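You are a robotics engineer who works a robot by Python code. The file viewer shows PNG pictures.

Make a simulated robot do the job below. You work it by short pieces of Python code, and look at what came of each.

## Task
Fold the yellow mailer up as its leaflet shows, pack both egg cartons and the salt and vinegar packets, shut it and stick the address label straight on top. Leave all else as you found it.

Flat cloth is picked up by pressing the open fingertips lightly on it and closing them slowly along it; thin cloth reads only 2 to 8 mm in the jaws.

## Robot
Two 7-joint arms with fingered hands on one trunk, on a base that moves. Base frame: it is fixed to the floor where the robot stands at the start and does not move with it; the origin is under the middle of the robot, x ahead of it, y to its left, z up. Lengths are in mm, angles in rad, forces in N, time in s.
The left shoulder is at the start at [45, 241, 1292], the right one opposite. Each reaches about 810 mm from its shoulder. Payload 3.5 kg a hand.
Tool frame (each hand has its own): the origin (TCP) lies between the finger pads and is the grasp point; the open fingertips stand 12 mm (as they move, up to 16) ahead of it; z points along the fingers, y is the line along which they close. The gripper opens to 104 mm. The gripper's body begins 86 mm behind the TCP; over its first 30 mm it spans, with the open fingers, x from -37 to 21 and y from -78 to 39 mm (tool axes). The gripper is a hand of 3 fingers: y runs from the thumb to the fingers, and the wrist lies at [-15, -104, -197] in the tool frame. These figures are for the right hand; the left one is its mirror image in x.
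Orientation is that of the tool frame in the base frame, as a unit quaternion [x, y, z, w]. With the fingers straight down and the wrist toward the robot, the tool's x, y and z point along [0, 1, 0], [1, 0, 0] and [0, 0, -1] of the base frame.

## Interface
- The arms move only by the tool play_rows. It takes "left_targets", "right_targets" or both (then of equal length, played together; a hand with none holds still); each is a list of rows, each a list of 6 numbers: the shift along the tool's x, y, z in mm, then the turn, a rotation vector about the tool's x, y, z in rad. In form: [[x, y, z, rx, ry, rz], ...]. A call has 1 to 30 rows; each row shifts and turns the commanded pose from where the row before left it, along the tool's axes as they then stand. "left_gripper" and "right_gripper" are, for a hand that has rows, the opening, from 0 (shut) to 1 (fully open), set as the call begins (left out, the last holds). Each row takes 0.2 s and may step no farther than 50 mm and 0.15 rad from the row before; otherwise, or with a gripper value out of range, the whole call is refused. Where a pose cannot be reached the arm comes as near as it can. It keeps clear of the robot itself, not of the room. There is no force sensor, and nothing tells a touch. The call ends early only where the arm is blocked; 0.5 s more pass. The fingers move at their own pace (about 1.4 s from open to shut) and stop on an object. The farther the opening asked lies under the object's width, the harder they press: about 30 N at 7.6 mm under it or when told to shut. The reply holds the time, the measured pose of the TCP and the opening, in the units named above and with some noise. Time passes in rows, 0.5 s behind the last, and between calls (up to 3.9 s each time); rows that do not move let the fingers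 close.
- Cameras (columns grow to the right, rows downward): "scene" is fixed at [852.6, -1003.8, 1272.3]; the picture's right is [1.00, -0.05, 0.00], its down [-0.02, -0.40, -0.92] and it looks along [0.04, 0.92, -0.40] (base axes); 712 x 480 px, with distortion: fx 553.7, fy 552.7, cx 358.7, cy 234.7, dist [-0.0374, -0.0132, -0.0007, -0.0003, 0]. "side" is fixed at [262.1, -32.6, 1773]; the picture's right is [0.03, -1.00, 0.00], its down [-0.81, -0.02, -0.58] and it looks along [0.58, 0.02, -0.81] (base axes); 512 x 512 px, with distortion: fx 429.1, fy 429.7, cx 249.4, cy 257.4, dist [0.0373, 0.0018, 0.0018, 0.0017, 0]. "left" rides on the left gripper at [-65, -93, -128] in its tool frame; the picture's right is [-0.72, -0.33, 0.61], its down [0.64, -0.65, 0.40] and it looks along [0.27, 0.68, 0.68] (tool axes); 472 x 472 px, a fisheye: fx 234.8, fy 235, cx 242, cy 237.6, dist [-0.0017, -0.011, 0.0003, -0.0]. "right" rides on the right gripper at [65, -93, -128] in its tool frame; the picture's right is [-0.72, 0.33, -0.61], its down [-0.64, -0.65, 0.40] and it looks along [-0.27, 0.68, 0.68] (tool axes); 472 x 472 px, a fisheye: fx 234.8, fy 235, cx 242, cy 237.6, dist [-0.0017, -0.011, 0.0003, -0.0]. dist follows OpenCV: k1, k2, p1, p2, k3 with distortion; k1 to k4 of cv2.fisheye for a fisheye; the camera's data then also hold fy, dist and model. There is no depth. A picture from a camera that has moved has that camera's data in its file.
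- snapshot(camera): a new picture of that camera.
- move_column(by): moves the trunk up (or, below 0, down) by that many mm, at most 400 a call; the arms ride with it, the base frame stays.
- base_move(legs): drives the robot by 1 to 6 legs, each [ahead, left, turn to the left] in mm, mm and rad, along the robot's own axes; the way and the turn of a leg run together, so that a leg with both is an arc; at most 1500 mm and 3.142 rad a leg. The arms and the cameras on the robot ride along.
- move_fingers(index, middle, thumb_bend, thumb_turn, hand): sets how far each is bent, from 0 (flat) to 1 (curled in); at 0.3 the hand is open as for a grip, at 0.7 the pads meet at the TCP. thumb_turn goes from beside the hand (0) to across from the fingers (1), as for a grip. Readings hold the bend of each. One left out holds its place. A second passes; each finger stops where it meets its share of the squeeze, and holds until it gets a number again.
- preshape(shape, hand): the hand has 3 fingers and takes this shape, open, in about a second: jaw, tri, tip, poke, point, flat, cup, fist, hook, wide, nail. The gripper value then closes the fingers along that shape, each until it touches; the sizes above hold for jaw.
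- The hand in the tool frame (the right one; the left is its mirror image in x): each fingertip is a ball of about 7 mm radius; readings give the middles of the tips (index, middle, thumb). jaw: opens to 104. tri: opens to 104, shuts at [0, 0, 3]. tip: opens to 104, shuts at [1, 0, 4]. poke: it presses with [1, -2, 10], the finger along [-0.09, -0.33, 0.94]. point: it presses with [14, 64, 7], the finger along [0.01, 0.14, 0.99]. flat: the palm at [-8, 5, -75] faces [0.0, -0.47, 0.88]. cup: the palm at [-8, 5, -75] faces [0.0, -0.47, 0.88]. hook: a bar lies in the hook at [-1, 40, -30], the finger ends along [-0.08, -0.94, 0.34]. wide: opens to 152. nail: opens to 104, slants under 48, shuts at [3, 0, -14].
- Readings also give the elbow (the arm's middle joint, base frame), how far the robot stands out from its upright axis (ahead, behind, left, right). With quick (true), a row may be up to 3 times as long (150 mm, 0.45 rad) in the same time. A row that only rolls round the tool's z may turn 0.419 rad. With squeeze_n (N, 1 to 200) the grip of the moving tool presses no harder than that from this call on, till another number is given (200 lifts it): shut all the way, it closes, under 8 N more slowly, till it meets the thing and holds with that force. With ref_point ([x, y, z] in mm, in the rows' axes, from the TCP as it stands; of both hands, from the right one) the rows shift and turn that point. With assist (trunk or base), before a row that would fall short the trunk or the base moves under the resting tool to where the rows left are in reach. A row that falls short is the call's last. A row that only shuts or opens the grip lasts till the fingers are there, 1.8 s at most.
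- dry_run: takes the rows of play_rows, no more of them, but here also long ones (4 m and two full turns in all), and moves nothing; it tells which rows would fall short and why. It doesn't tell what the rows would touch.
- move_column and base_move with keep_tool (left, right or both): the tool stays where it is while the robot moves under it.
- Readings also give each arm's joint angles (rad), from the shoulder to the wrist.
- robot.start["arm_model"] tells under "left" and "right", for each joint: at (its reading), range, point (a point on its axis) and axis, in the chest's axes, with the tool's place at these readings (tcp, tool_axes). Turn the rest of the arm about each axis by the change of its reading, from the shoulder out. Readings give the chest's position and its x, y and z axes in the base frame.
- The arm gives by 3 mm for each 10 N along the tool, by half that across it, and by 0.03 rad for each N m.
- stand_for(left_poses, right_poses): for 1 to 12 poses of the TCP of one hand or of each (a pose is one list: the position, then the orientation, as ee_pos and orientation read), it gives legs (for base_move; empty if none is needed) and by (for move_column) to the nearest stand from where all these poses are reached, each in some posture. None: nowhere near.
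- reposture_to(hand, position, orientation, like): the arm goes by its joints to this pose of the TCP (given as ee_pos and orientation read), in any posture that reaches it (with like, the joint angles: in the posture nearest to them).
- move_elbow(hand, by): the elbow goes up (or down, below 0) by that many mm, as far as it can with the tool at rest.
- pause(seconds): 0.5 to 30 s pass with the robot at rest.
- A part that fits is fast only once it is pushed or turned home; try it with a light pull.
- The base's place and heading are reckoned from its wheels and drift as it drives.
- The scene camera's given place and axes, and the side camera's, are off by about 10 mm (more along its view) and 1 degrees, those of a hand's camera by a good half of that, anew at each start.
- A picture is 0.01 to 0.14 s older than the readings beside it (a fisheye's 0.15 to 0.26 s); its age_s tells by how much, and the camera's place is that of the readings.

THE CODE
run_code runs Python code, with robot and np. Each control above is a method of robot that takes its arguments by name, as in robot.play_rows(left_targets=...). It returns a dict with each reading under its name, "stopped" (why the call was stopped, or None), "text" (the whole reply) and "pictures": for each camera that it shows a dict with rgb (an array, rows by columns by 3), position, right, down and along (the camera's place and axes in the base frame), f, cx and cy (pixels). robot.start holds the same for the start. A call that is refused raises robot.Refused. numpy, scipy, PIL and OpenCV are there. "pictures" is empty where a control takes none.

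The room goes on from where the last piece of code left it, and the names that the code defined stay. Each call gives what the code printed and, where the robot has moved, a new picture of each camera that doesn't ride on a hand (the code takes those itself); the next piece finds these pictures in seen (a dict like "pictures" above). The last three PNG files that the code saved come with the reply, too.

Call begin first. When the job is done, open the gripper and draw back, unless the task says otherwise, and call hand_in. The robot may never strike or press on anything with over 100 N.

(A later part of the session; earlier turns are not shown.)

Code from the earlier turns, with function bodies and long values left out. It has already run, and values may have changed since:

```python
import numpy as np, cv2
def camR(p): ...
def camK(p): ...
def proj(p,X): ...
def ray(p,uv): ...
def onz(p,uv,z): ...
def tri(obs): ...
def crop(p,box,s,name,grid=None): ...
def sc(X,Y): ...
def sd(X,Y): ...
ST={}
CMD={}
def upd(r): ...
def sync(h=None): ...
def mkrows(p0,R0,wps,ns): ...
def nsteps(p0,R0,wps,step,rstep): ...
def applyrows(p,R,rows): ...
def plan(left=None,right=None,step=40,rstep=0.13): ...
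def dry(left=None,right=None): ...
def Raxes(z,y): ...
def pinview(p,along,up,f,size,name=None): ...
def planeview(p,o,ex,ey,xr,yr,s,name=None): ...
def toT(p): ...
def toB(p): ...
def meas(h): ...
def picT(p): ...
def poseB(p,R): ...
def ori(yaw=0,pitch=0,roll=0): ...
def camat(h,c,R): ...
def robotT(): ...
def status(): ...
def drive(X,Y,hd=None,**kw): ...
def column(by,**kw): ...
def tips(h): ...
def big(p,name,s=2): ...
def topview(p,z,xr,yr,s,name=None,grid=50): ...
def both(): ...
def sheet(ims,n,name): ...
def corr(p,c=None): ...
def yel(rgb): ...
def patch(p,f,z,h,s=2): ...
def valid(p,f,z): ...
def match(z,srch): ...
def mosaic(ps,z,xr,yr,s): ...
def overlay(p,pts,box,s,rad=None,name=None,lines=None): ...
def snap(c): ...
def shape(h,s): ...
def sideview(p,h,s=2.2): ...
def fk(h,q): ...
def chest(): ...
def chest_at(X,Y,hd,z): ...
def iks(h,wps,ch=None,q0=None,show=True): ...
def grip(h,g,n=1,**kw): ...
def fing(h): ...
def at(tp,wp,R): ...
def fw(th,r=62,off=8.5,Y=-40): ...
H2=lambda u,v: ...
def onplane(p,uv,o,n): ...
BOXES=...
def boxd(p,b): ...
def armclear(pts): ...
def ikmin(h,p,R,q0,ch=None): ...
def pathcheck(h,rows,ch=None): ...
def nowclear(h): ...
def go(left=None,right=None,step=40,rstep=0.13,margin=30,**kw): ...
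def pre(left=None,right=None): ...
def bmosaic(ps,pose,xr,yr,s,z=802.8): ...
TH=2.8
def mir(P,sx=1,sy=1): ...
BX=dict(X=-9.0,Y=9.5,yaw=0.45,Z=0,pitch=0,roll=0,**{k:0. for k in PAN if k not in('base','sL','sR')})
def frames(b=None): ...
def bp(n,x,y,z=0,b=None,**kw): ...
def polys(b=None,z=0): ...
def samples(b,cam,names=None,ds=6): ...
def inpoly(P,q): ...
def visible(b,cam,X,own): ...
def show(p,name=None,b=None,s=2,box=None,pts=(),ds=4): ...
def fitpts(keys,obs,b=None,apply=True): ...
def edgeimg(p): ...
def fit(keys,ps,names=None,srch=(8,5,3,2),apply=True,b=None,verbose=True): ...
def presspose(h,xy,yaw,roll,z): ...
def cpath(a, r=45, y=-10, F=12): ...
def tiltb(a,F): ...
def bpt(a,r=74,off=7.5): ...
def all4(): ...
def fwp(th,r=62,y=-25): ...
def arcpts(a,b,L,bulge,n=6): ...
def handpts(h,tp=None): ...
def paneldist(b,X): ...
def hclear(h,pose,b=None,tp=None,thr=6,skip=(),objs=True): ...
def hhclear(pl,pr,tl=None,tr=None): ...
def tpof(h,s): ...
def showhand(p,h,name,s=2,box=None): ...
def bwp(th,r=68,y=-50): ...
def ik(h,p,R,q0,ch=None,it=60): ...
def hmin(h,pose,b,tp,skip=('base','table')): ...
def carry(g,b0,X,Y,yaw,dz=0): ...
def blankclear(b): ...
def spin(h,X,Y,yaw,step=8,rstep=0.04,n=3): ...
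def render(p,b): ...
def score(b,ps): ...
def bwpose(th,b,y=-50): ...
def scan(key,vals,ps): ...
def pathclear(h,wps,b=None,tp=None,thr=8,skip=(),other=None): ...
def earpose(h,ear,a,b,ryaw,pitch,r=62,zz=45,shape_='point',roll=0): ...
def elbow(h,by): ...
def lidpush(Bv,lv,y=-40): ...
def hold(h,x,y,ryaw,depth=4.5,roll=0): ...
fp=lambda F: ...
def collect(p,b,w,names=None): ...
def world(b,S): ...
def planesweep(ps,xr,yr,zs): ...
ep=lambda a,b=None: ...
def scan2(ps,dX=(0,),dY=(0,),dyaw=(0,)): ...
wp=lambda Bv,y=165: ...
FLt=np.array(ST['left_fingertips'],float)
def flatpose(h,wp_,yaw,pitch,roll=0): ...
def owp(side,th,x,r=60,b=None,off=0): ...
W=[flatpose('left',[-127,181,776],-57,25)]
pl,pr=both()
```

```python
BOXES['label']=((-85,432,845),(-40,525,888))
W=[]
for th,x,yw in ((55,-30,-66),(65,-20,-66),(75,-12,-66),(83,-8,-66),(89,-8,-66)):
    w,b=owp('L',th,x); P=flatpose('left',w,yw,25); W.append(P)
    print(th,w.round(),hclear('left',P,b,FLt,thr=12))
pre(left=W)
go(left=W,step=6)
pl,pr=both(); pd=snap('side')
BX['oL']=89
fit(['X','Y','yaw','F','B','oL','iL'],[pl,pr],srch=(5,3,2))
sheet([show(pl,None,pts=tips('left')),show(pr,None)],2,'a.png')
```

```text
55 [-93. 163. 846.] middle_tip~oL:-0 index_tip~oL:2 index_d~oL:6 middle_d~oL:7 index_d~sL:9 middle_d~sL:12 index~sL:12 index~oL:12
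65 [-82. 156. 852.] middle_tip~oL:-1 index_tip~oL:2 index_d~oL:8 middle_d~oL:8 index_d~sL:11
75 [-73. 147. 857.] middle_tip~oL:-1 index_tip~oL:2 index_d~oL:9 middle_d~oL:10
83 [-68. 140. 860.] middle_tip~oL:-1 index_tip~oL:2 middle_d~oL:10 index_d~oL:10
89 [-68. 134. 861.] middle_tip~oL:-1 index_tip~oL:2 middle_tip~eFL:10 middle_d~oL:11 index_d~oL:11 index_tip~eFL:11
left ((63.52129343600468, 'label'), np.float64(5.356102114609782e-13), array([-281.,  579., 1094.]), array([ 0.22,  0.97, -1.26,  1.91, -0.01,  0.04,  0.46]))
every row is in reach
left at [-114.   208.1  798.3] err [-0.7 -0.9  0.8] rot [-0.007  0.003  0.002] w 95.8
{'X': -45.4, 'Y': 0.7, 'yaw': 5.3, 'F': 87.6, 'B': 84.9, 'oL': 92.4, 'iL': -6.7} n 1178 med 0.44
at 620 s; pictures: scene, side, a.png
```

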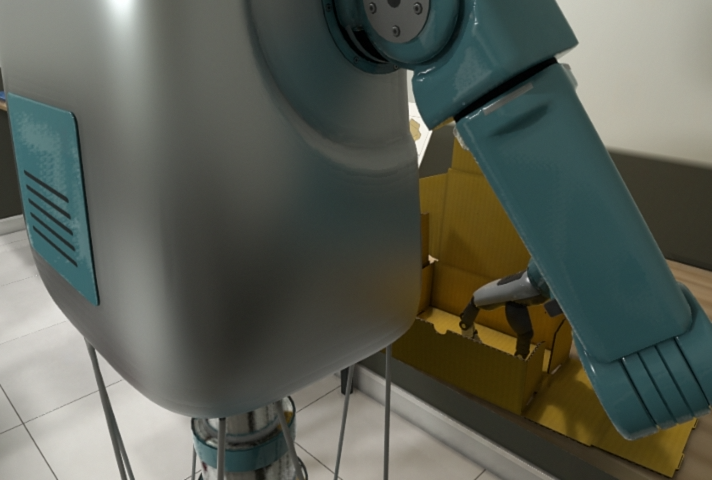

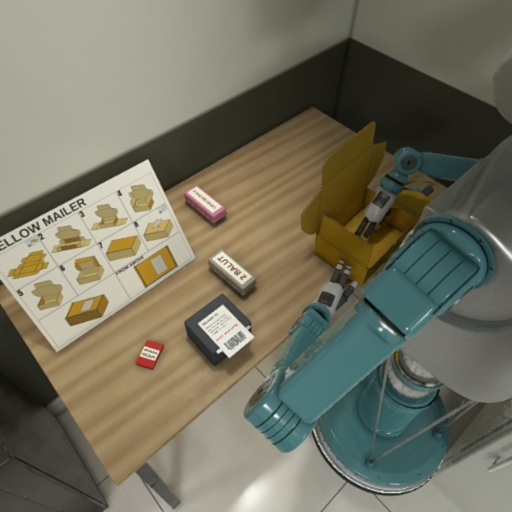

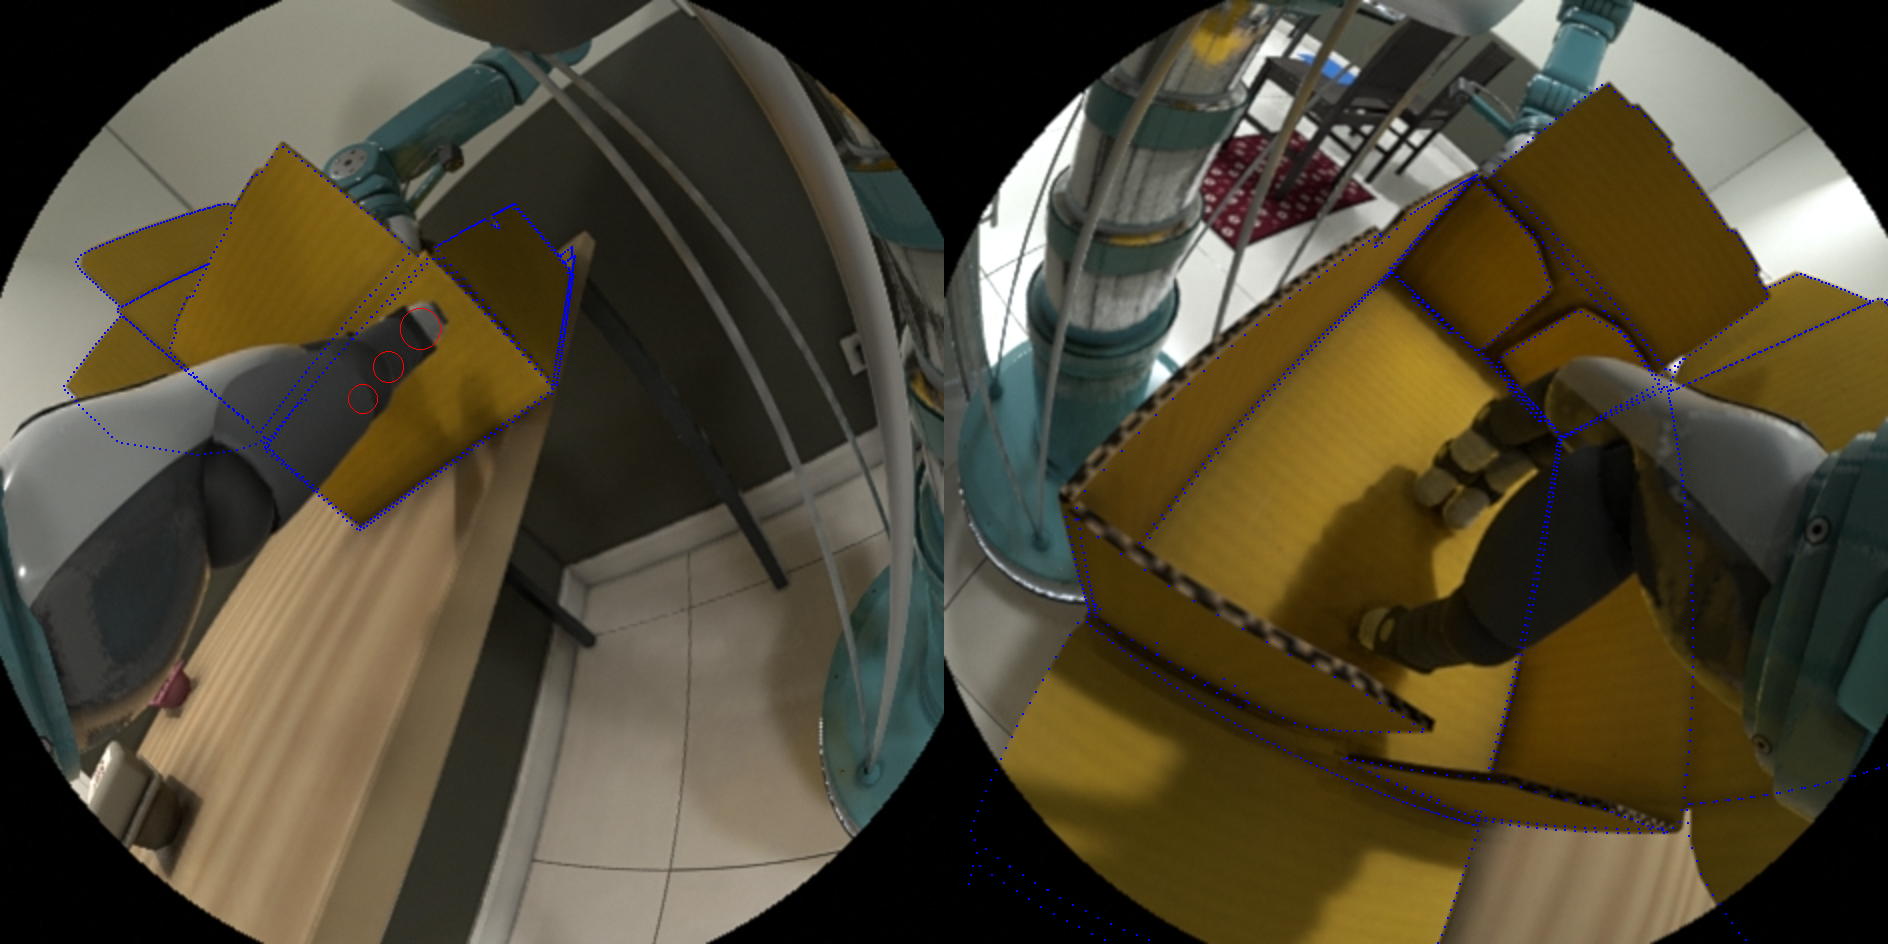

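```python
BX['oL']=90; BX['iL']=0
def iwp(side,psi,x,d=45,th=90,b=None,off=0):
    s=1 if side=='L' else -1
    b=dict(b or BX); b['o'+side]=th; b['i'+side]=psi
    return bp('i'+side,x,s*(213.5+d),-TH-7-off,b),b
W=[]
w,b=owp('L',89.5,-5,78); W.append(flatpose('left',w,-66,25))
for psi,d,th,pt in ((3,20,89,25),(10,42,89,23),(25,45,90,20),(45,45,90,15),(65,45,90,10),(80,45,90,5),(92,45,90,2)):
    w,b=iwp('L',psi,0,d,th); P=flatpose('left',w,-70,pt); W.append(P)
    print(psi,w.round(),hclear('left',P,b,FLt,thr=14),hhclear(P,CMD['right'],FLt),'|',hclear('right',meas('right'),b,thr=14,skip=('base','table')))
pre(left=W)
```

```text
3 [-58. 133. 911.] middle_tip~iL:-1 index_tip~iL:4 middle_d~iL:11 index_d~iL:13 middle_tip~sL:13 (123, 'middle_tip', 'middle') | 
10 [-57. 127. 934.] middle_tip~iL:-1 index_tip~iL:3 middle_d~iL:11 index_d~iL:13 (126, 'middle_tip', 'middle') | 
25 [-56. 111. 935.] middle_tip~iL:-1 index_tip~iL:3 middle_d~iL:11 (113, 'middle_tip', 'index') | 
45 [-54.  96. 928.] middle_tip~iL:-1 index_tip~iL:3 middle_d~iL:10 (96, 'middle_tip', 'index') | 
65 [-53.  83. 916.] middle_tip~iL:-1 index_tip~iL:3 middle_d~iL:8 index_d~iL:13 (79, 'middle_tip', 'index') | 
80 [-52.  77. 905.] middle_tip~iL:-1 index_tip~iL:3 middle_d~iL:7 index_d~iL:12 (69, 'middle_tip', 'index') | 
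92 [-52.  74. 895.] middle_tip~iL:-1 index_tip~iL:3 middle_d~iL:5 index_d~iL:11 middle~iL:13 (63, 'middle_tip', 'index') | 
left ((71.70969167759522, 'label'), np.float64(4.858005405626017e-13), array([-138.,  546., 1145.]), array([ 1.02,  0.81, -1.82,  2.26,  0.43, -0.73,  0.55]))
every row is in reach
at 620 s; pictures: scene, side
```

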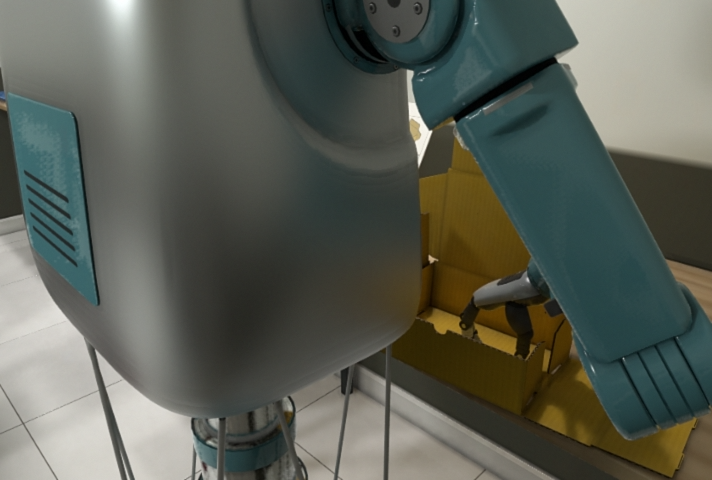

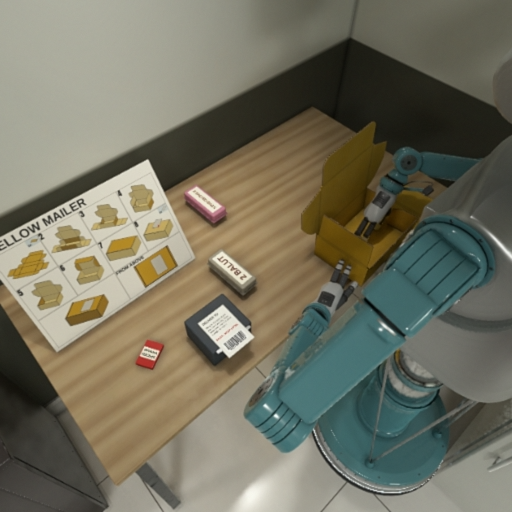

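```python
go(left=W[:5],step=7)
pl,pr=both()
BX['iL']=45
fit(['X','Y','yaw','F','B','oL','iL'],[pl,pr],srch=(8,5,3,2))
sheet([show(pl,None,pts=tips('left')),show(pr,None)],2,'a.png')
```

```text
left at [-99.1 182.6 882. ] err [-1.2 -0.6  1.5] rot [-0.007 -0.001  0.012] w 95.8
{'X': -45.4, 'Y': -1.0, 'yaw': 5.2, 'F': 87.8, 'B': 84.4, 'oL': 90.9, 'iL': 40.7} n 1367 med 0.48
at 625 s; pictures: scene, side, a.png
```

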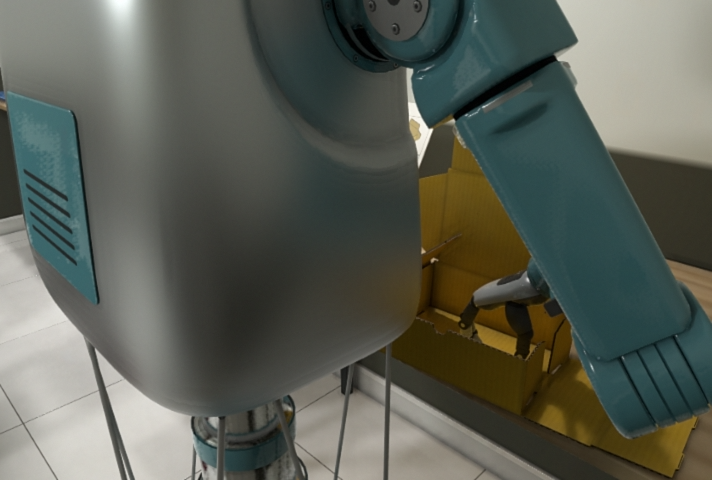

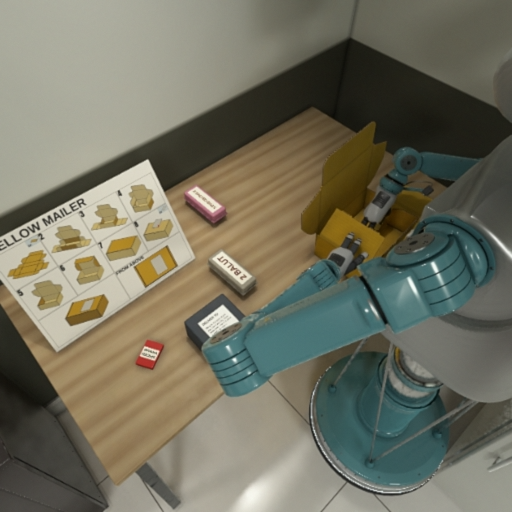

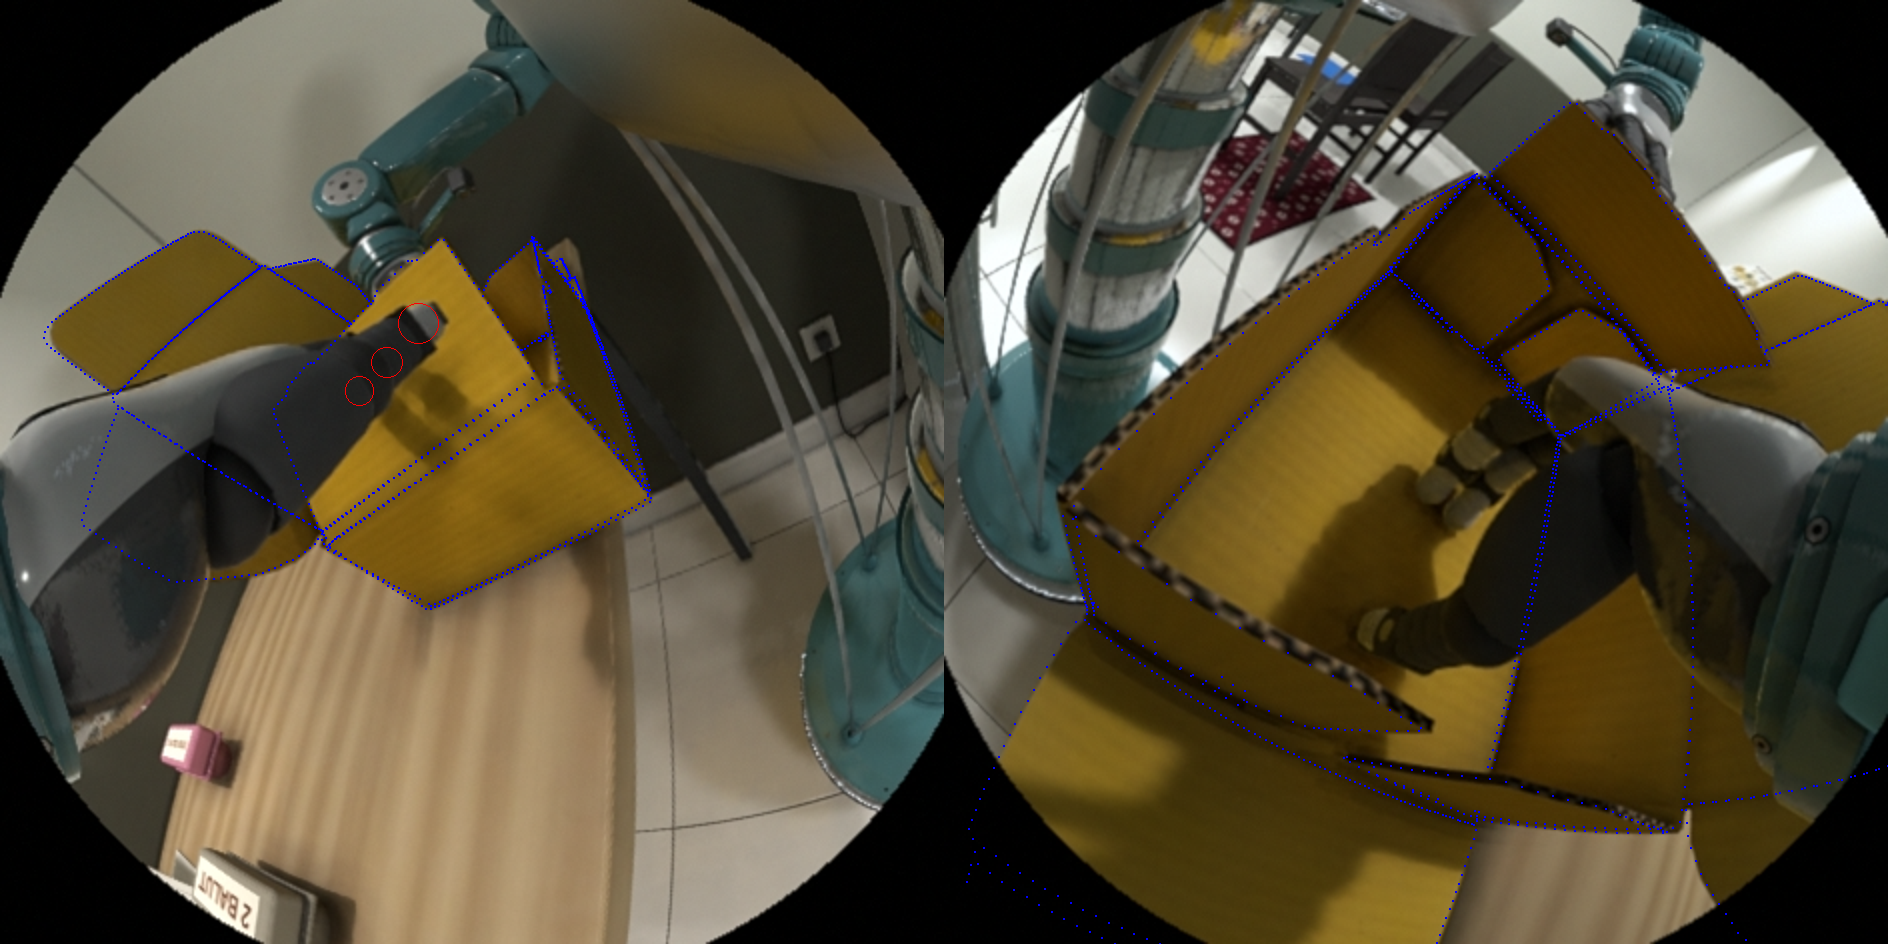

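```python
W=[]
for psi,d,th,pt in ((62,45,90,10),(80,45,90,5),(95,45,90,0)):
    w,b=iwp('L',psi,0,d,th); P=flatpose('left',w,-70,pt); W.append(P)
go(left=W,step=6)
pl,pr=both()
BX['iL']=90
fit(['X','Y','yaw','F','B','oL','iL'],[pl,pr],srch=(8,5,3,2))
sheet([show(pl,None,pts=tips('left')),show(pr,None)],2,'a.png')
```

```text
left at [-99.  166.7 872.4] err [-0.2 -1.   0.3] rot [-0.007 -0.003  0.003] w 95.8
{'X': -44.0, 'Y': -1.6, 'yaw': 5.0, 'F': 88.5, 'B': 84.7, 'oL': 92.5, 'iL': 88.1} n 1294 med 0.48
at 628 s; pictures: scene, side, a.png
```

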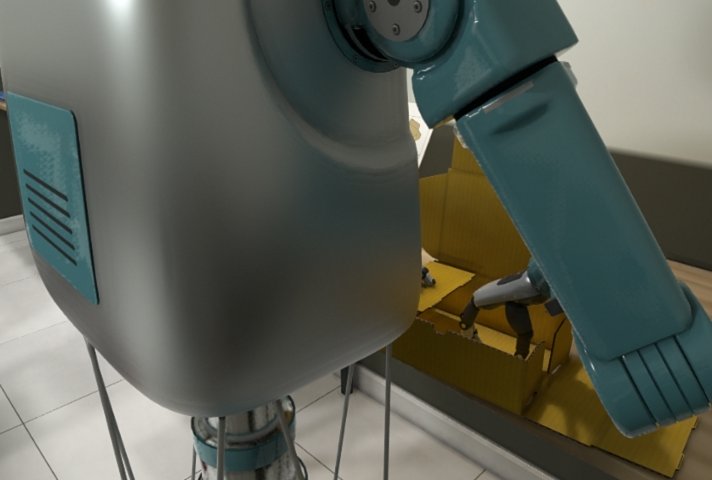

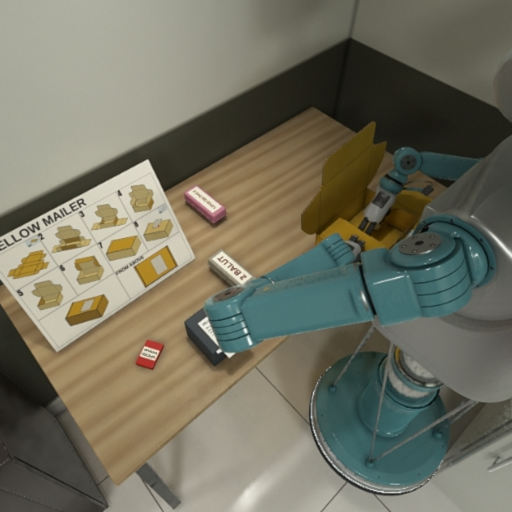

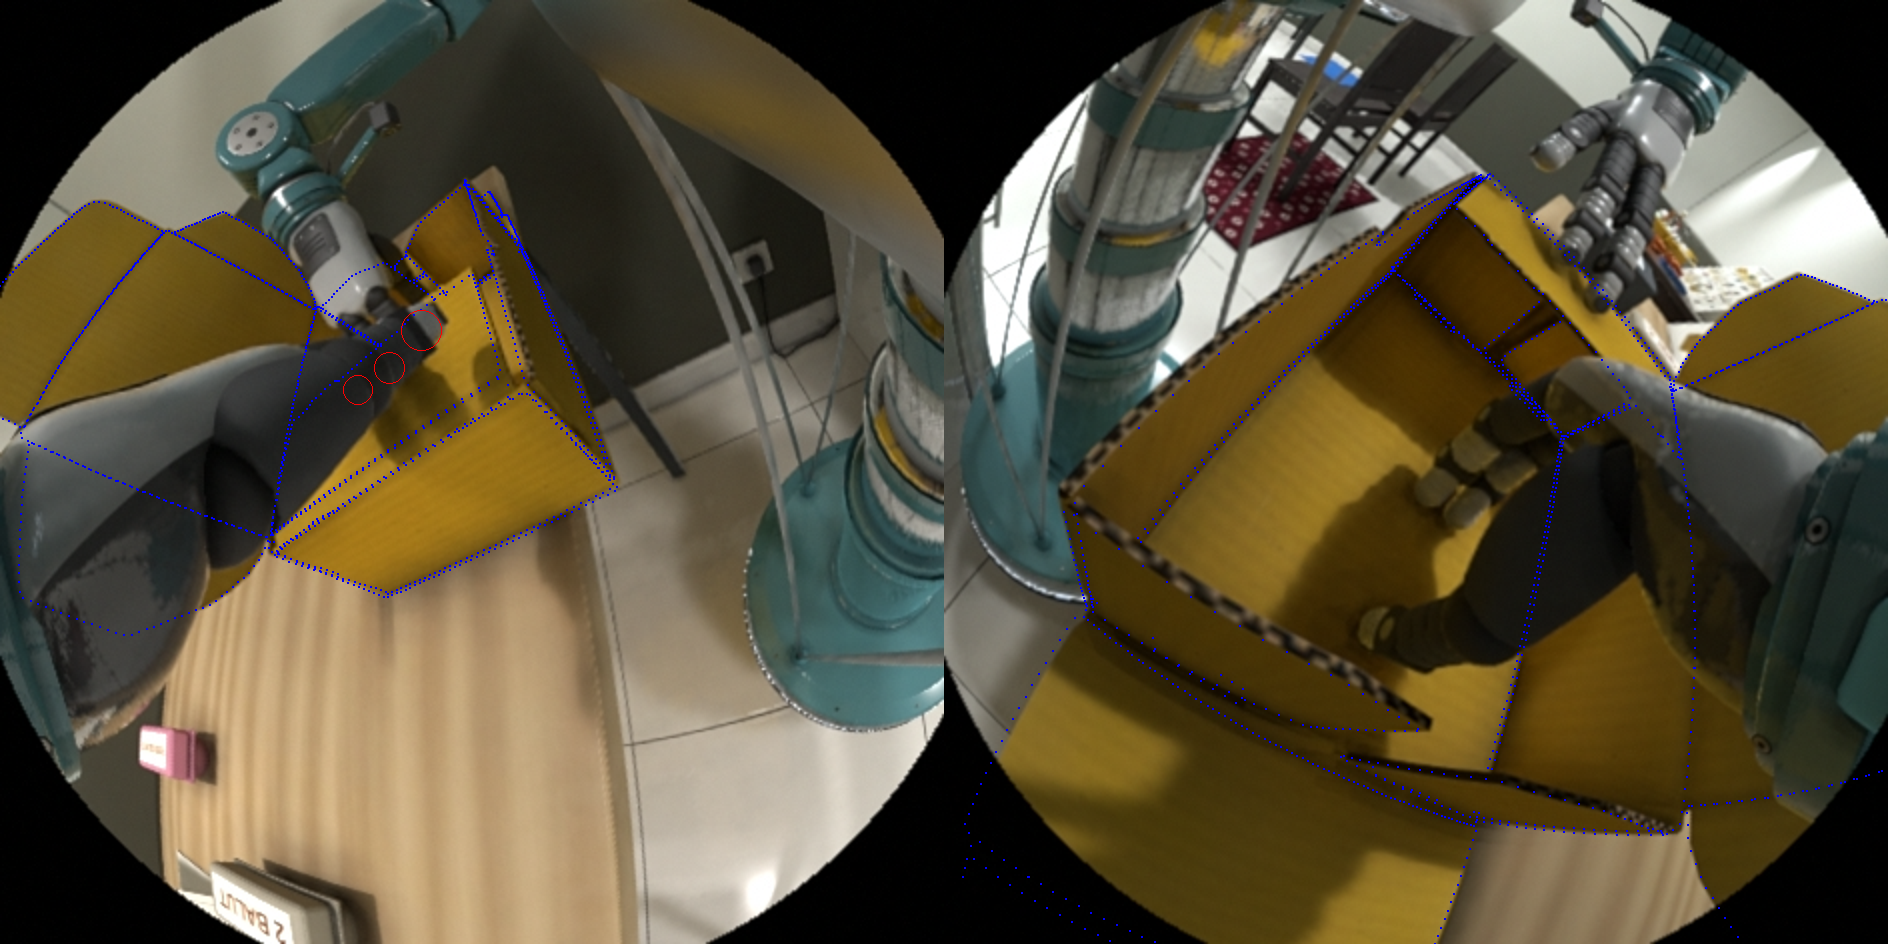

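```python
W=[]
for psi,d,th,pt in ((105,43,91,-4),(120,40,91,-10)):
    w,b=iwp('L',psi,2,d,th); P=flatpose('left',w,-72,pt); W.append(P)
    print(psi,w.round(),hclear('left',P,b,FLt,thr=14),hhclear(P,CMD['right'],FLt))
pre(left=W)
go(left=W,step=5,rstep=0.05)
pl,pr=both()
BX['iL']=115
fit(['X','Y','yaw','F','B','oL','iL'],[pl,pr],srch=(8,5,3,2))
sheet([show(pl,None,pts=tips('left')),show(pr,None)],2,'a.png'); status()
```

```text
105 [-48.  71. 884.] middle_tip~iL:-1 index_tip~iL:3 middle_d~iL:4 index_d~iL:10 middle~iL:10 (56, 'middle_tip', 'middle')
120 [-49.  76. 874.] middle_tip~iL:-1 middle_d~iL:2 index_tip~iL:3 middle~iL:6 index_d~iL:8 middle~sL:11 thumb_tip~iL:14 thumb_d~sL:14 (58, 'middle_tip', 'middle')
left ((167.24997109495155, 'label'), np.float64(4.91422846542076e-13), array([-101.,  515., 1157.]), array([ 1.14,  0.68, -1.84,  2.21,  0.68, -0.94,  0.48]))
every row is in reach
left at [-95.1 173.6 873. ] err [-2.3 -1.7  1.4] rot [-0.01  -0.006 -0.003] w 95.8
{'X': -45.3, 'Y': -1.7, 'yaw': 5.3, 'F': 88.2, 'B': 85.6, 'oL': 89.0, 'iL': 114.9} n 1176 med 0.49
t 630.6 robot -363 104 0.3 chest [-338.  105. 1286.]
left [-94.7 174.4 871.2] z [-0.05  0.16 -0.99] y [ 0.31 -0.94 -0.17] w 95.8 elb [ -98.  516. 1157.] q [1.145, 0.681, -1.85, 2.21, 0.667, -0.934, 0.494]
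right [-37.6 -38.7 815.4] z [ 0.01  0.   -1.  ] y [-0.07  1.    0.  ] w 52.3 elb [-249. -290. 1034.] q [0.23, 0.599, -0.599, 1.799, 1.152, -1.25, -1.112]
at 631 s; pictures: scene, side, a.png
```

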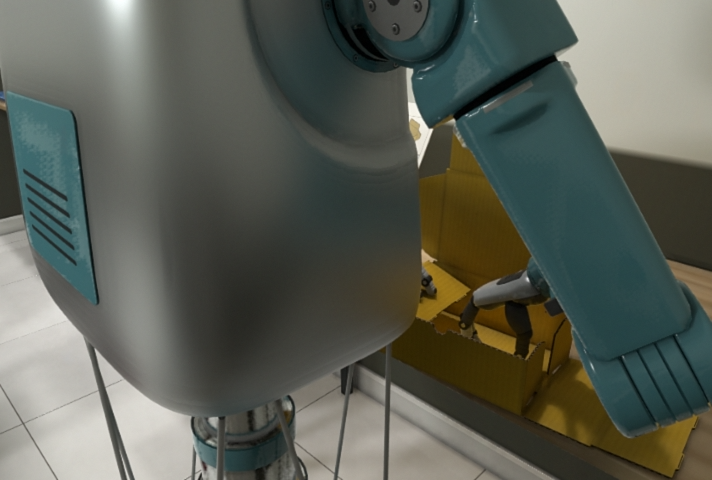

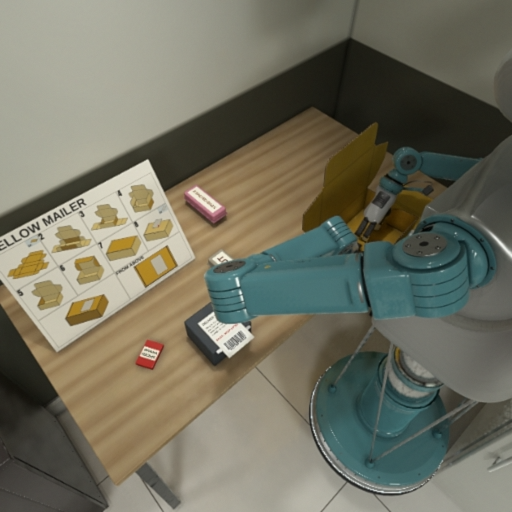

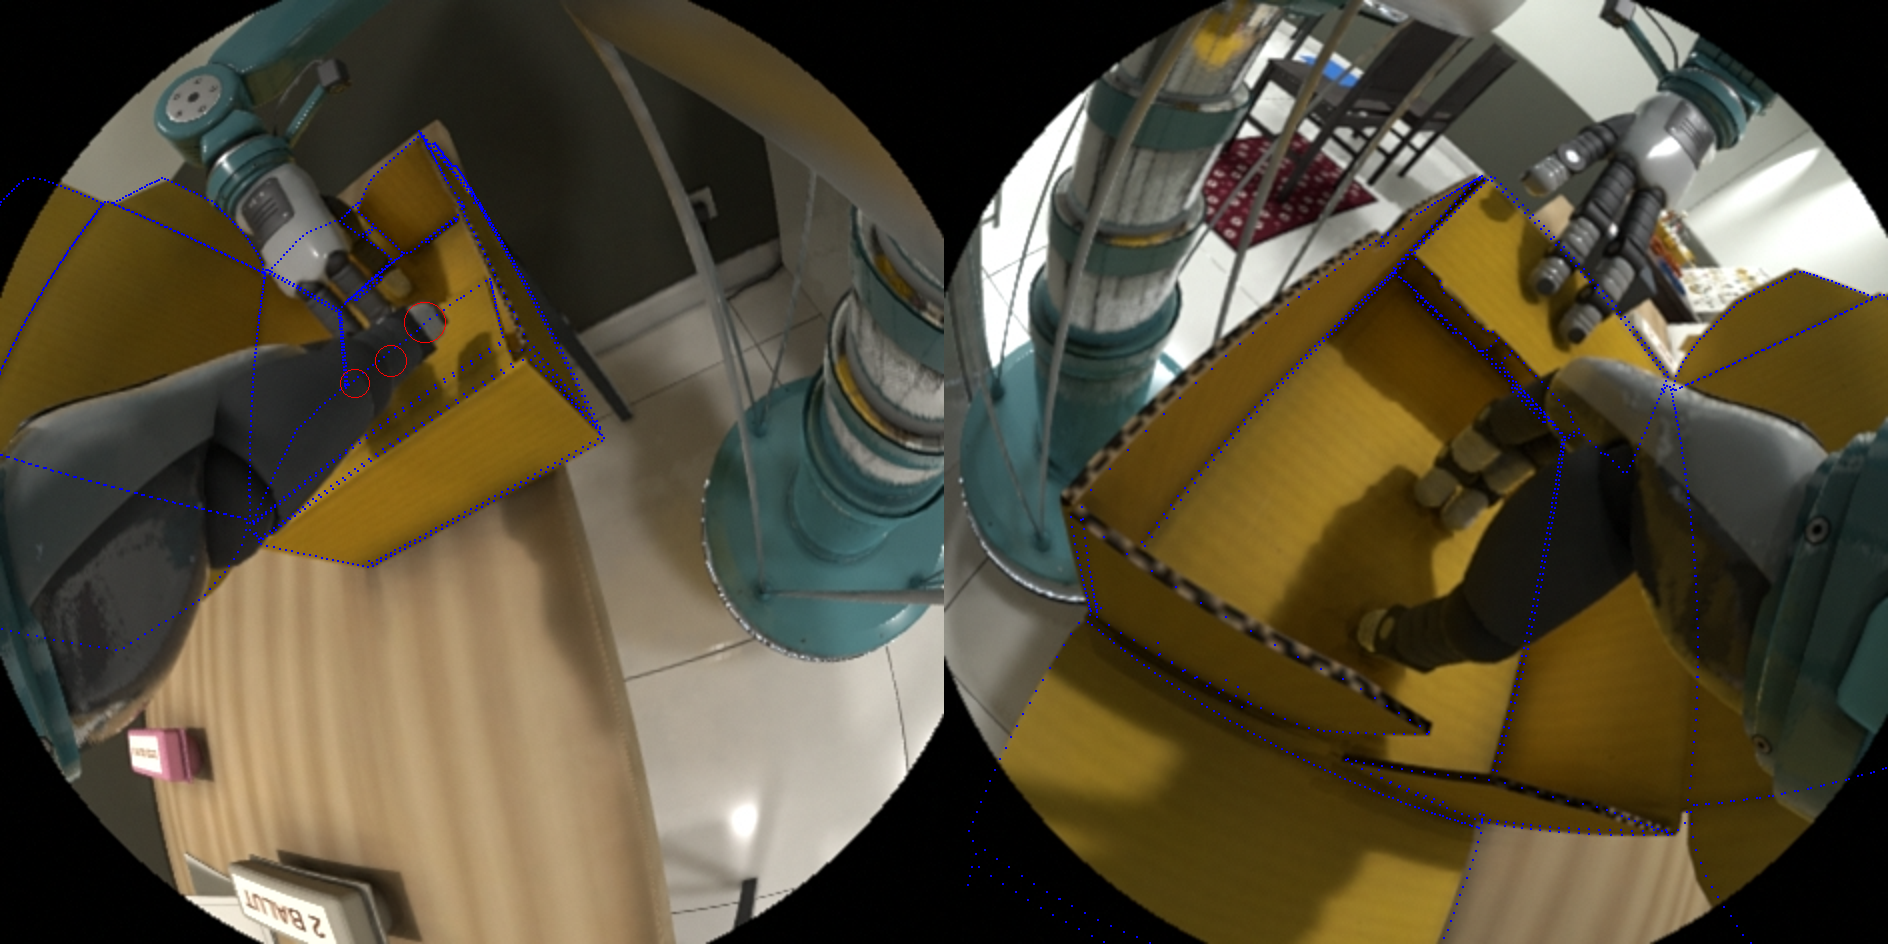

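```python
upd(robot.pause(seconds=5))
W=[]
for psi,d,th,pt in ((100,43,90,-4),(85,45,87,2),(70,45,80,8),(55,45,70,12),(40,45,58,15)):
    w,b=iwp('L',psi,0,d,th); P=flatpose('left',w,-71,pt); W.append(P)
    print(psi,w.round())
W.append(flatpose('left',[-70,185,975],-71,18))
pre(left=W)
go(left=W,step=9,rstep=0.06)
pl,pr=both()
sheet([show(pl,None,pts=tips('left')),show(pr,None)],2,'a.png')
best=max(((score(dict(BX,oL=o,iL=i),[pl,pr]),o,i) for o in range(50,95,5) for i in range(30,120,8)))
print(best)
```

```text
100 [-52.  72. 889.]
85 [-53.  78. 904.]
70 [-55.  98. 919.]
55 [-58. 130. 928.]
40 [-61. 169. 924.]
left ((103.50609752916887, 'label'), np.float64(2.905035405063321e-10), array([-238.,  635., 1243.]), array([ 1.36,  1.35, -2.23,  2.34,  0.52, -0.05,  0.27]))
every row is in reach
left at [-112.7  270.   922.5] err [-1.3 -0.9  0.1] rot [0.    0.002 0.007] w 95.8
(np.int64(94273), 65, 86)
at 641 s; pictures: scene, side, a.png
```

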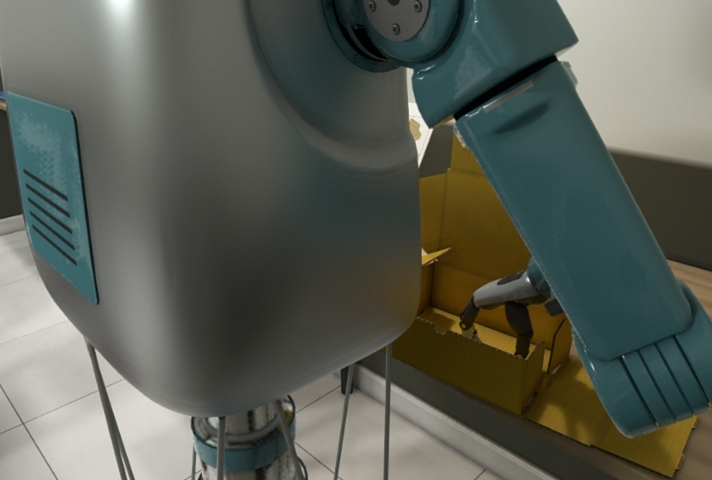

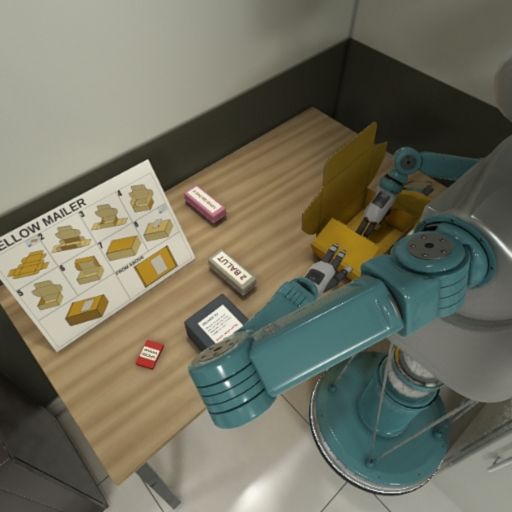

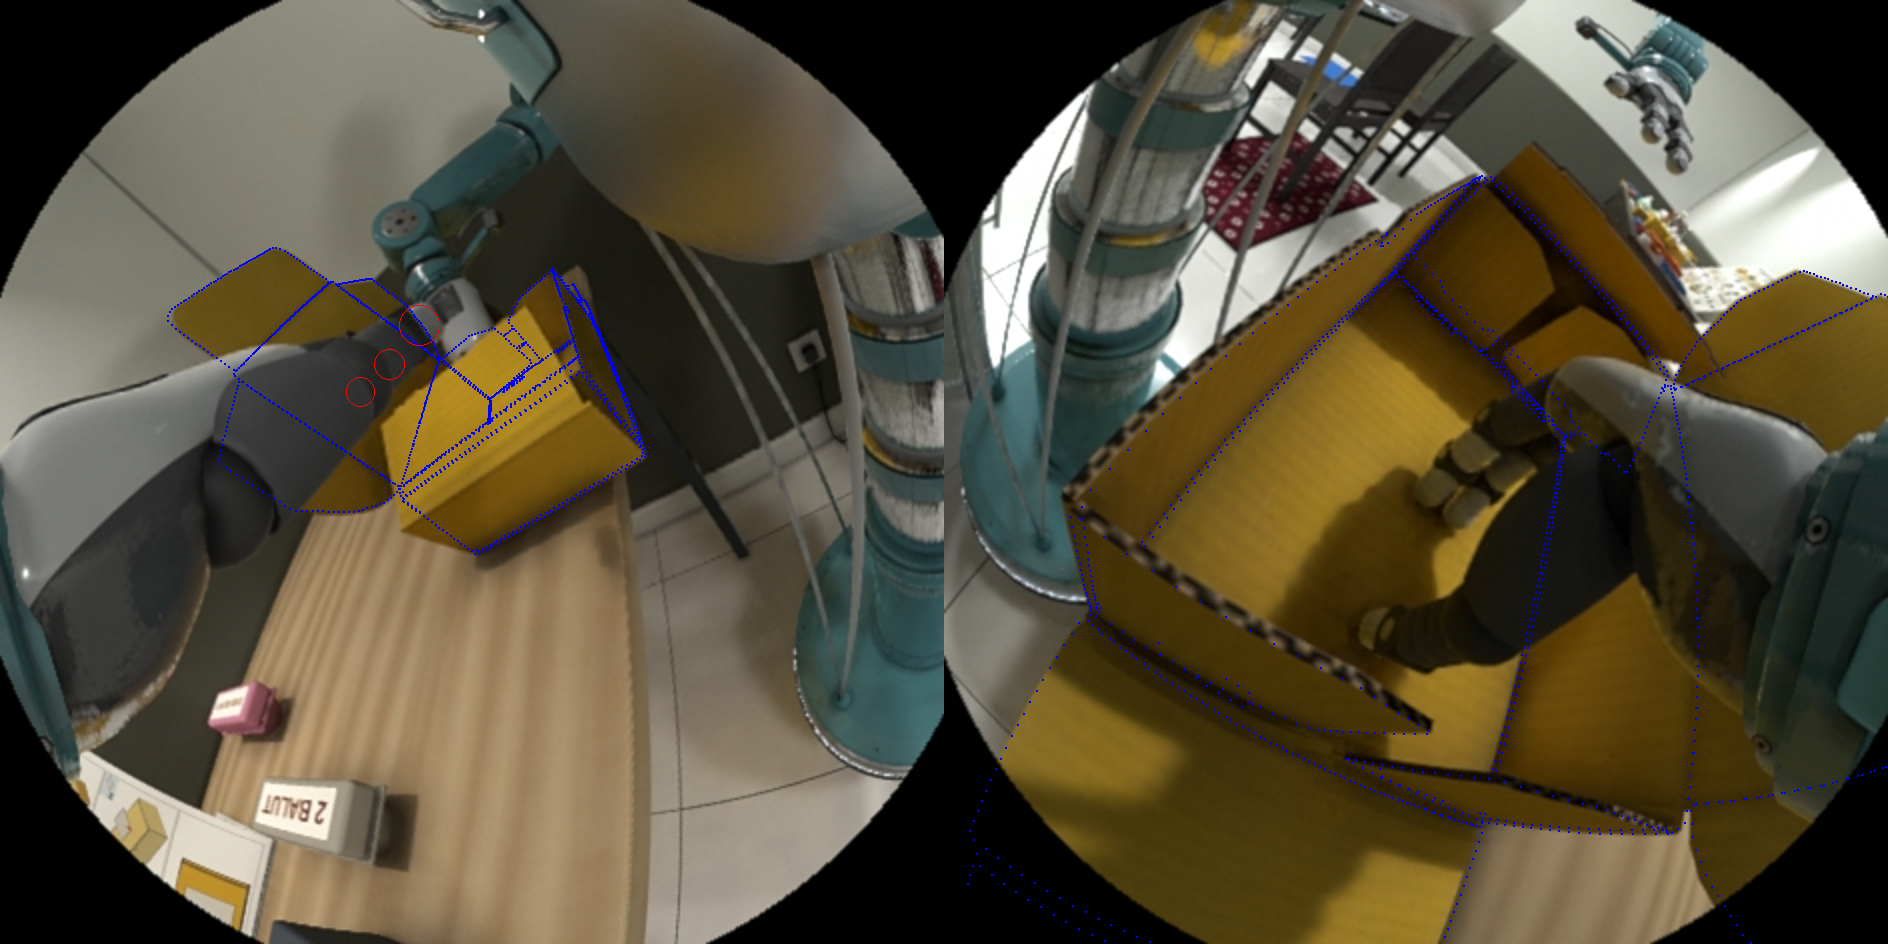

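```python
BX['oL']=65; BX['iL']=86
fit(['X','Y','yaw','F','B','oL','iL','eFL','eBL'],[pl,pr],srch=(5,3,2))
P=(CMD['left'][0]+[0,0,45],CMD['left'][1]); print(hclear('left',P,None,tpof('left',1.0),thr=30))
go(left=P,step=25)
shape('left','jaw'); upd(robot.pause(seconds=1.0)); print(ST['left_fingertips'])
def jtips(h,w):
    t=np.array([[5.9,w/2+6.7,4.0],[-10.9,w/2+7.1,4.0],[-0.3,-w/2-8.5,3.2]]); return t*[1 if h=='right' else -1,1,1]
def rollpose(side,th,psi,d,pitch=None,w=None,hh=42,gap=0.5,x=0,b=None,dyaw=0):
    h='left' if side=='L' else 'right'; s=1 if side=='L' else -1
    f,b=iwp(side,psi,x,d,th,b); t,_=owp(side,th,x,hh,b,off=gap)
    v=f-t
    if pitch is None: pitch=np.degrees(np.arctan2(v[2],np.hypot(v[0],v[1])))
    if w is None: w=np.linalg.norm(v)-15.5
    tp=jtips(h,w); R=ori(b['yaw']-90*s+dyaw,pitch)
    return at([0,tp[1][1],4.0],f,R),w,pitch,b
SEQ=[(66,86,45,42,100),(75,86,45,40,88),(84,88,45,38,76),(90,92,44,None,None),(90,105,43,None,None),(90,120,42,None,None),(90,135,42,None,None),(90,150,42,None,None),(90,162,42,None,None),(90,172,42,None,None),(90,180,42,None,None)]
q0=None
for th,psi,d,pt,w in SEQ:
    P,w,pt,b=rollpose('L',th,psi,d,pt,w)
    print(th,psi,'w',round(w),'pitch',round(pt),P[0].round(),hclear('left',P,b,jtips('left',w),thr=8),hhclear(P,CMD['right'],jtips('left',w)))
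    q0=iks('left',[P],q0=q0)[0][0]
```

```text
{'X': -46.3, 'Y': -1.8, 'yaw': 5.1, 'F': 88.9, 'B': 85.0, 'oL': 68.5, 'iL': 83.6, 'eFL': 94.6, 'eBL': 81.3} n 1396 med 0.5

left at [-114.2  271.   966.2] err [-2.9  0.1 -1.2] rot [0.    0.002 0.007] w 95.8
[[-6.3, 58.5, 2.7], [9.6, 59.3, 4.4], [0.1, -60.3, 1.8]]
66 86 w 100 pitch 42 [-61. 162. 877.] index_tip~iL:-0 middle_tip~iL:0 (108, 'middle_tip', 'middle')
left [-61. 162. 877.] err 0.0 q [ 0.87  0.88 -1.76  1.74  0.15  0.52  0.55] elb [-170.  561. 1131.] wr [-65. 372. 953.]
75 86 w 88 pitch 40 [-59. 141. 880.] index_tip~iL:-0 middle_tip~iL:-0 (91, 'middle_tip', 'middle')
left [-59. 141. 880.] err 0.0 q [ 0.8   0.85 -1.64  1.78 -0.07  0.41  0.75] elb [-173.  554. 1119.] wr [-62. 349. 964.]
84 88 w 76 pitch 38 [-57. 120. 879.] index_tip~iL:-0 middle_tip~iL:-0 (73, 'middle_tip', 'middle')
left [-57. 120. 879.] err 0.0 q [ 0.79  0.8  -1.61  1.79 -0.22  0.33  0.9 ] elb [-167.  542. 1110.] wr [-60. 325. 970.]
90 92 w 63 pitch 42 [-56. 104. 873.] index_tip~iL:-0 middle_tip~iL:0 thumb_tip~oL:1 thumb_tip~eBL:2 (61, 'middle_tip', 'middle')
left [-56. 104. 873.] err 0.0 q [ 0.67  0.74 -1.49  1.71 -0.29  0.4   0.91] elb [-179.  527. 1086.] wr [-59. 313. 951.]
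90 105 w 56 pitch 35 [-56. 103. 868.] index_tip~iL:-0 middle_tip~iL:0 thumb_tip~oL:1 thumb_tip~eBL:2 (57, 'middle_tip', 'middle')
left [-56. 103. 868.] err 0.0 q [ 0.78  0.74 -1.59  1.77 -0.44  0.27  1.11] elb [-162.  528. 1099.] wr [-58. 303. 968.]
90 120 w 48 pitch 28 [-56. 104. 862.] index_tip~iL:-0 middle_tip~iL:0 thumb_tip~oL:1 thumb_tip~eBL:2 (57, 'middle_tip', 'middle')
left [-56. 104. 862.] err 0.0 q [ 0.97  0.71 -1.81  1.83 -0.57  0.11  1.36] elb [-129.  522. 1126.] wr [-57. 290. 987.]
90 135 w 39 pitch 20 [-56. 106. 857.] index_tip~iL:-0 middle_tip~iL:0 thumb_tip~oL:1 thumb_tip~eBL:2 thumb_d~eBL:8 (56, 'middle_d', 'middle')
left [-56. 106. 857.] err 0.0 q [ 1.23  0.61 -2.09  1.88 -0.38 -0.05  1.34] elb [ -85.  500. 1167.] wr [ -56.  273. 1006.]
90 150 w 30 pitch 12 [-56. 109. 852.] index_tip~iL:-0 middle_tip~iL:-0 thumb_tip~oL:1 thumb_tip~eBL:2 thumb_d~eBL:7 (58, 'middle', 'middle')
left [-56. 109. 852.] err 0.0 q [ 1.35  0.53 -2.19  1.91  0.24 -0.18  0.85] elb [ -63.  478. 1190.] wr [ -54.  254. 1023.]
90 162 w 22 pitch 6 [-56. 112. 849.] index_tip~iL:-0 middle_tip~iL:0 thumb_tip~oL:1 thumb_tip~eBL:2 thumb_d~eBL:7 index_d~iL:8 (60, 'middle', 'middle')
left [-56. 112. 849.] err 0.0 q [ 1.14  0.58 -1.88  1.92  0.88 -0.46  0.08] elb [ -88.  490. 1149.] wr [ -52.  237. 1035.]
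90 172 w 15 pitch 0 [-57. 115. 847.] index_tip~iL:-0 middle_tip~iL:-0 thumb_tip~oL:1 thumb_tip~eBL:2 index_tip~eFL:3 thumb_d~eBL:6 index_d~iL:7 thumb_d~oL:8 (61, 'middle', 'middle')
left [-57. 115. 847.] err 0.0 q [ 0.91  0.57 -1.58  1.92  0.92 -0.77 -0.11] elb [-117.  486. 1106.] wr [ -51.  221. 1044.]
90 180 w 9 pitch -5 [-57. 117. 846.] index_tip~eFL:-3 index_tip~iL:-0 middle_tip~iL:-0 thumb_tip~oL:1 thumb_tip~eBL:2 index_d~eFL:4 thumb_d~eBL:6 index_d~iL:7 index_tip~oL:7 thumb_d~oL:7 middle_tip~oL:7 (62, 'middle', 'middle')
left [-57. 117. 846.] err 0.0 q [ 0.83  0.53 -1.46  1.91  0.89 -0.95 -0.14] elb [-126.  473. 1088.] wr [ -50.  207. 1051.]
at 645 s; pictures: scene, side
```

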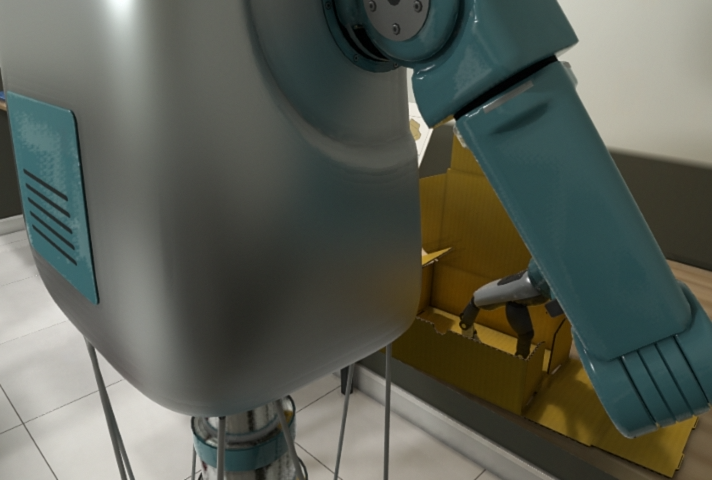

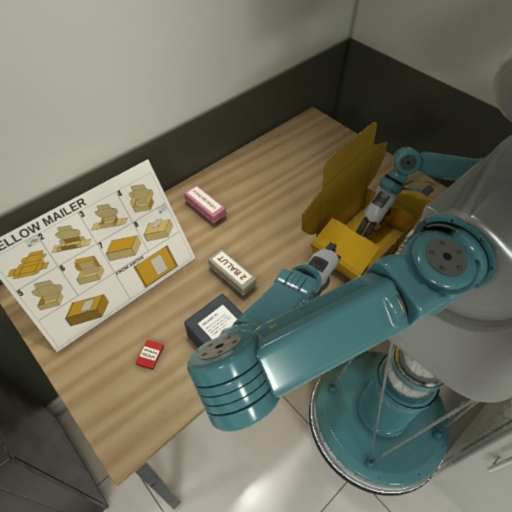

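```python
BX['eBL']=93
P0,w,pt,b=rollpose('L',67,85,45,42,104)
Pa=(P0[0]+P0[1].apply([0,0,-40])+[0,0,10],P0[1]); Pb=(P0[0]+[0,0,5],P0[1])
pathclear('left',[Pa,Pb],None,jtips('left',104),10,(),CMD['right']); pre(left=[Pa,Pb])
go(left=Pa,step=30,rstep=0.1); go(left=Pb,step=12)
pl,pr=both()
fit(['X','Y','yaw','oL','iL'],[pl,pr],srch=(5,3,2))
sheet([show(pl,None,pts=tips('left')),show(pr,None,pts=tips('left'))],2,'a.png'); status()
```

```text
left path: [('index_tip~iL', 5.0), ('middle_tip~iL', 5.0)] other hand (109, 'middle_tip', 'middle')
left ((39.26752012507788, 'printer'), np.float64(8.185470468219318e-13), array([-105.,  535., 1181.]), array([ 1.28,  0.74, -2.34,  1.76,  0.84,  0.67,  0.02]))
every row is in reach
left at [-66.  187.3 914.3] err [-2.7 -1.2 -1.3] rot [-0.002  0.004  0.009] w 104.0
left at [-62.  162.  880.5] err [-1.1  0.1 -0.4] rot [-0.001  0.004  0.009] w 104.0
left clearance now (39.9709675785992, 'printer') [-126.  548. 1168.]
{'X': -45.0, 'Y': -0.2, 'yaw': 5.2, 'oL': 68.9, 'iL': 82.6} n 882 med 0.54
t 648.4 robot -363 104 0.3 chest [-337.  107. 1288.]
left [-62.  162.4 880.6] z [ 0.06 -0.66 -0.74] y [ 0.08 -0.74  0.67] w 104.0 elb [-126.  548. 1168.] q [1.154, 0.81, -2.168, 1.765, 0.668, 0.592, 0.14]
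right [-35.7 -38.1 814. ] z [ 0.  0. -1.] y [-0.07  1.    0.  ] w 51.7 elb [-251. -293. 1031.] q [0.229, 0.599, -0.597, 1.796, 1.152, -1.246, -1.114]
at 648 s; pictures: scene, side, a.png
```

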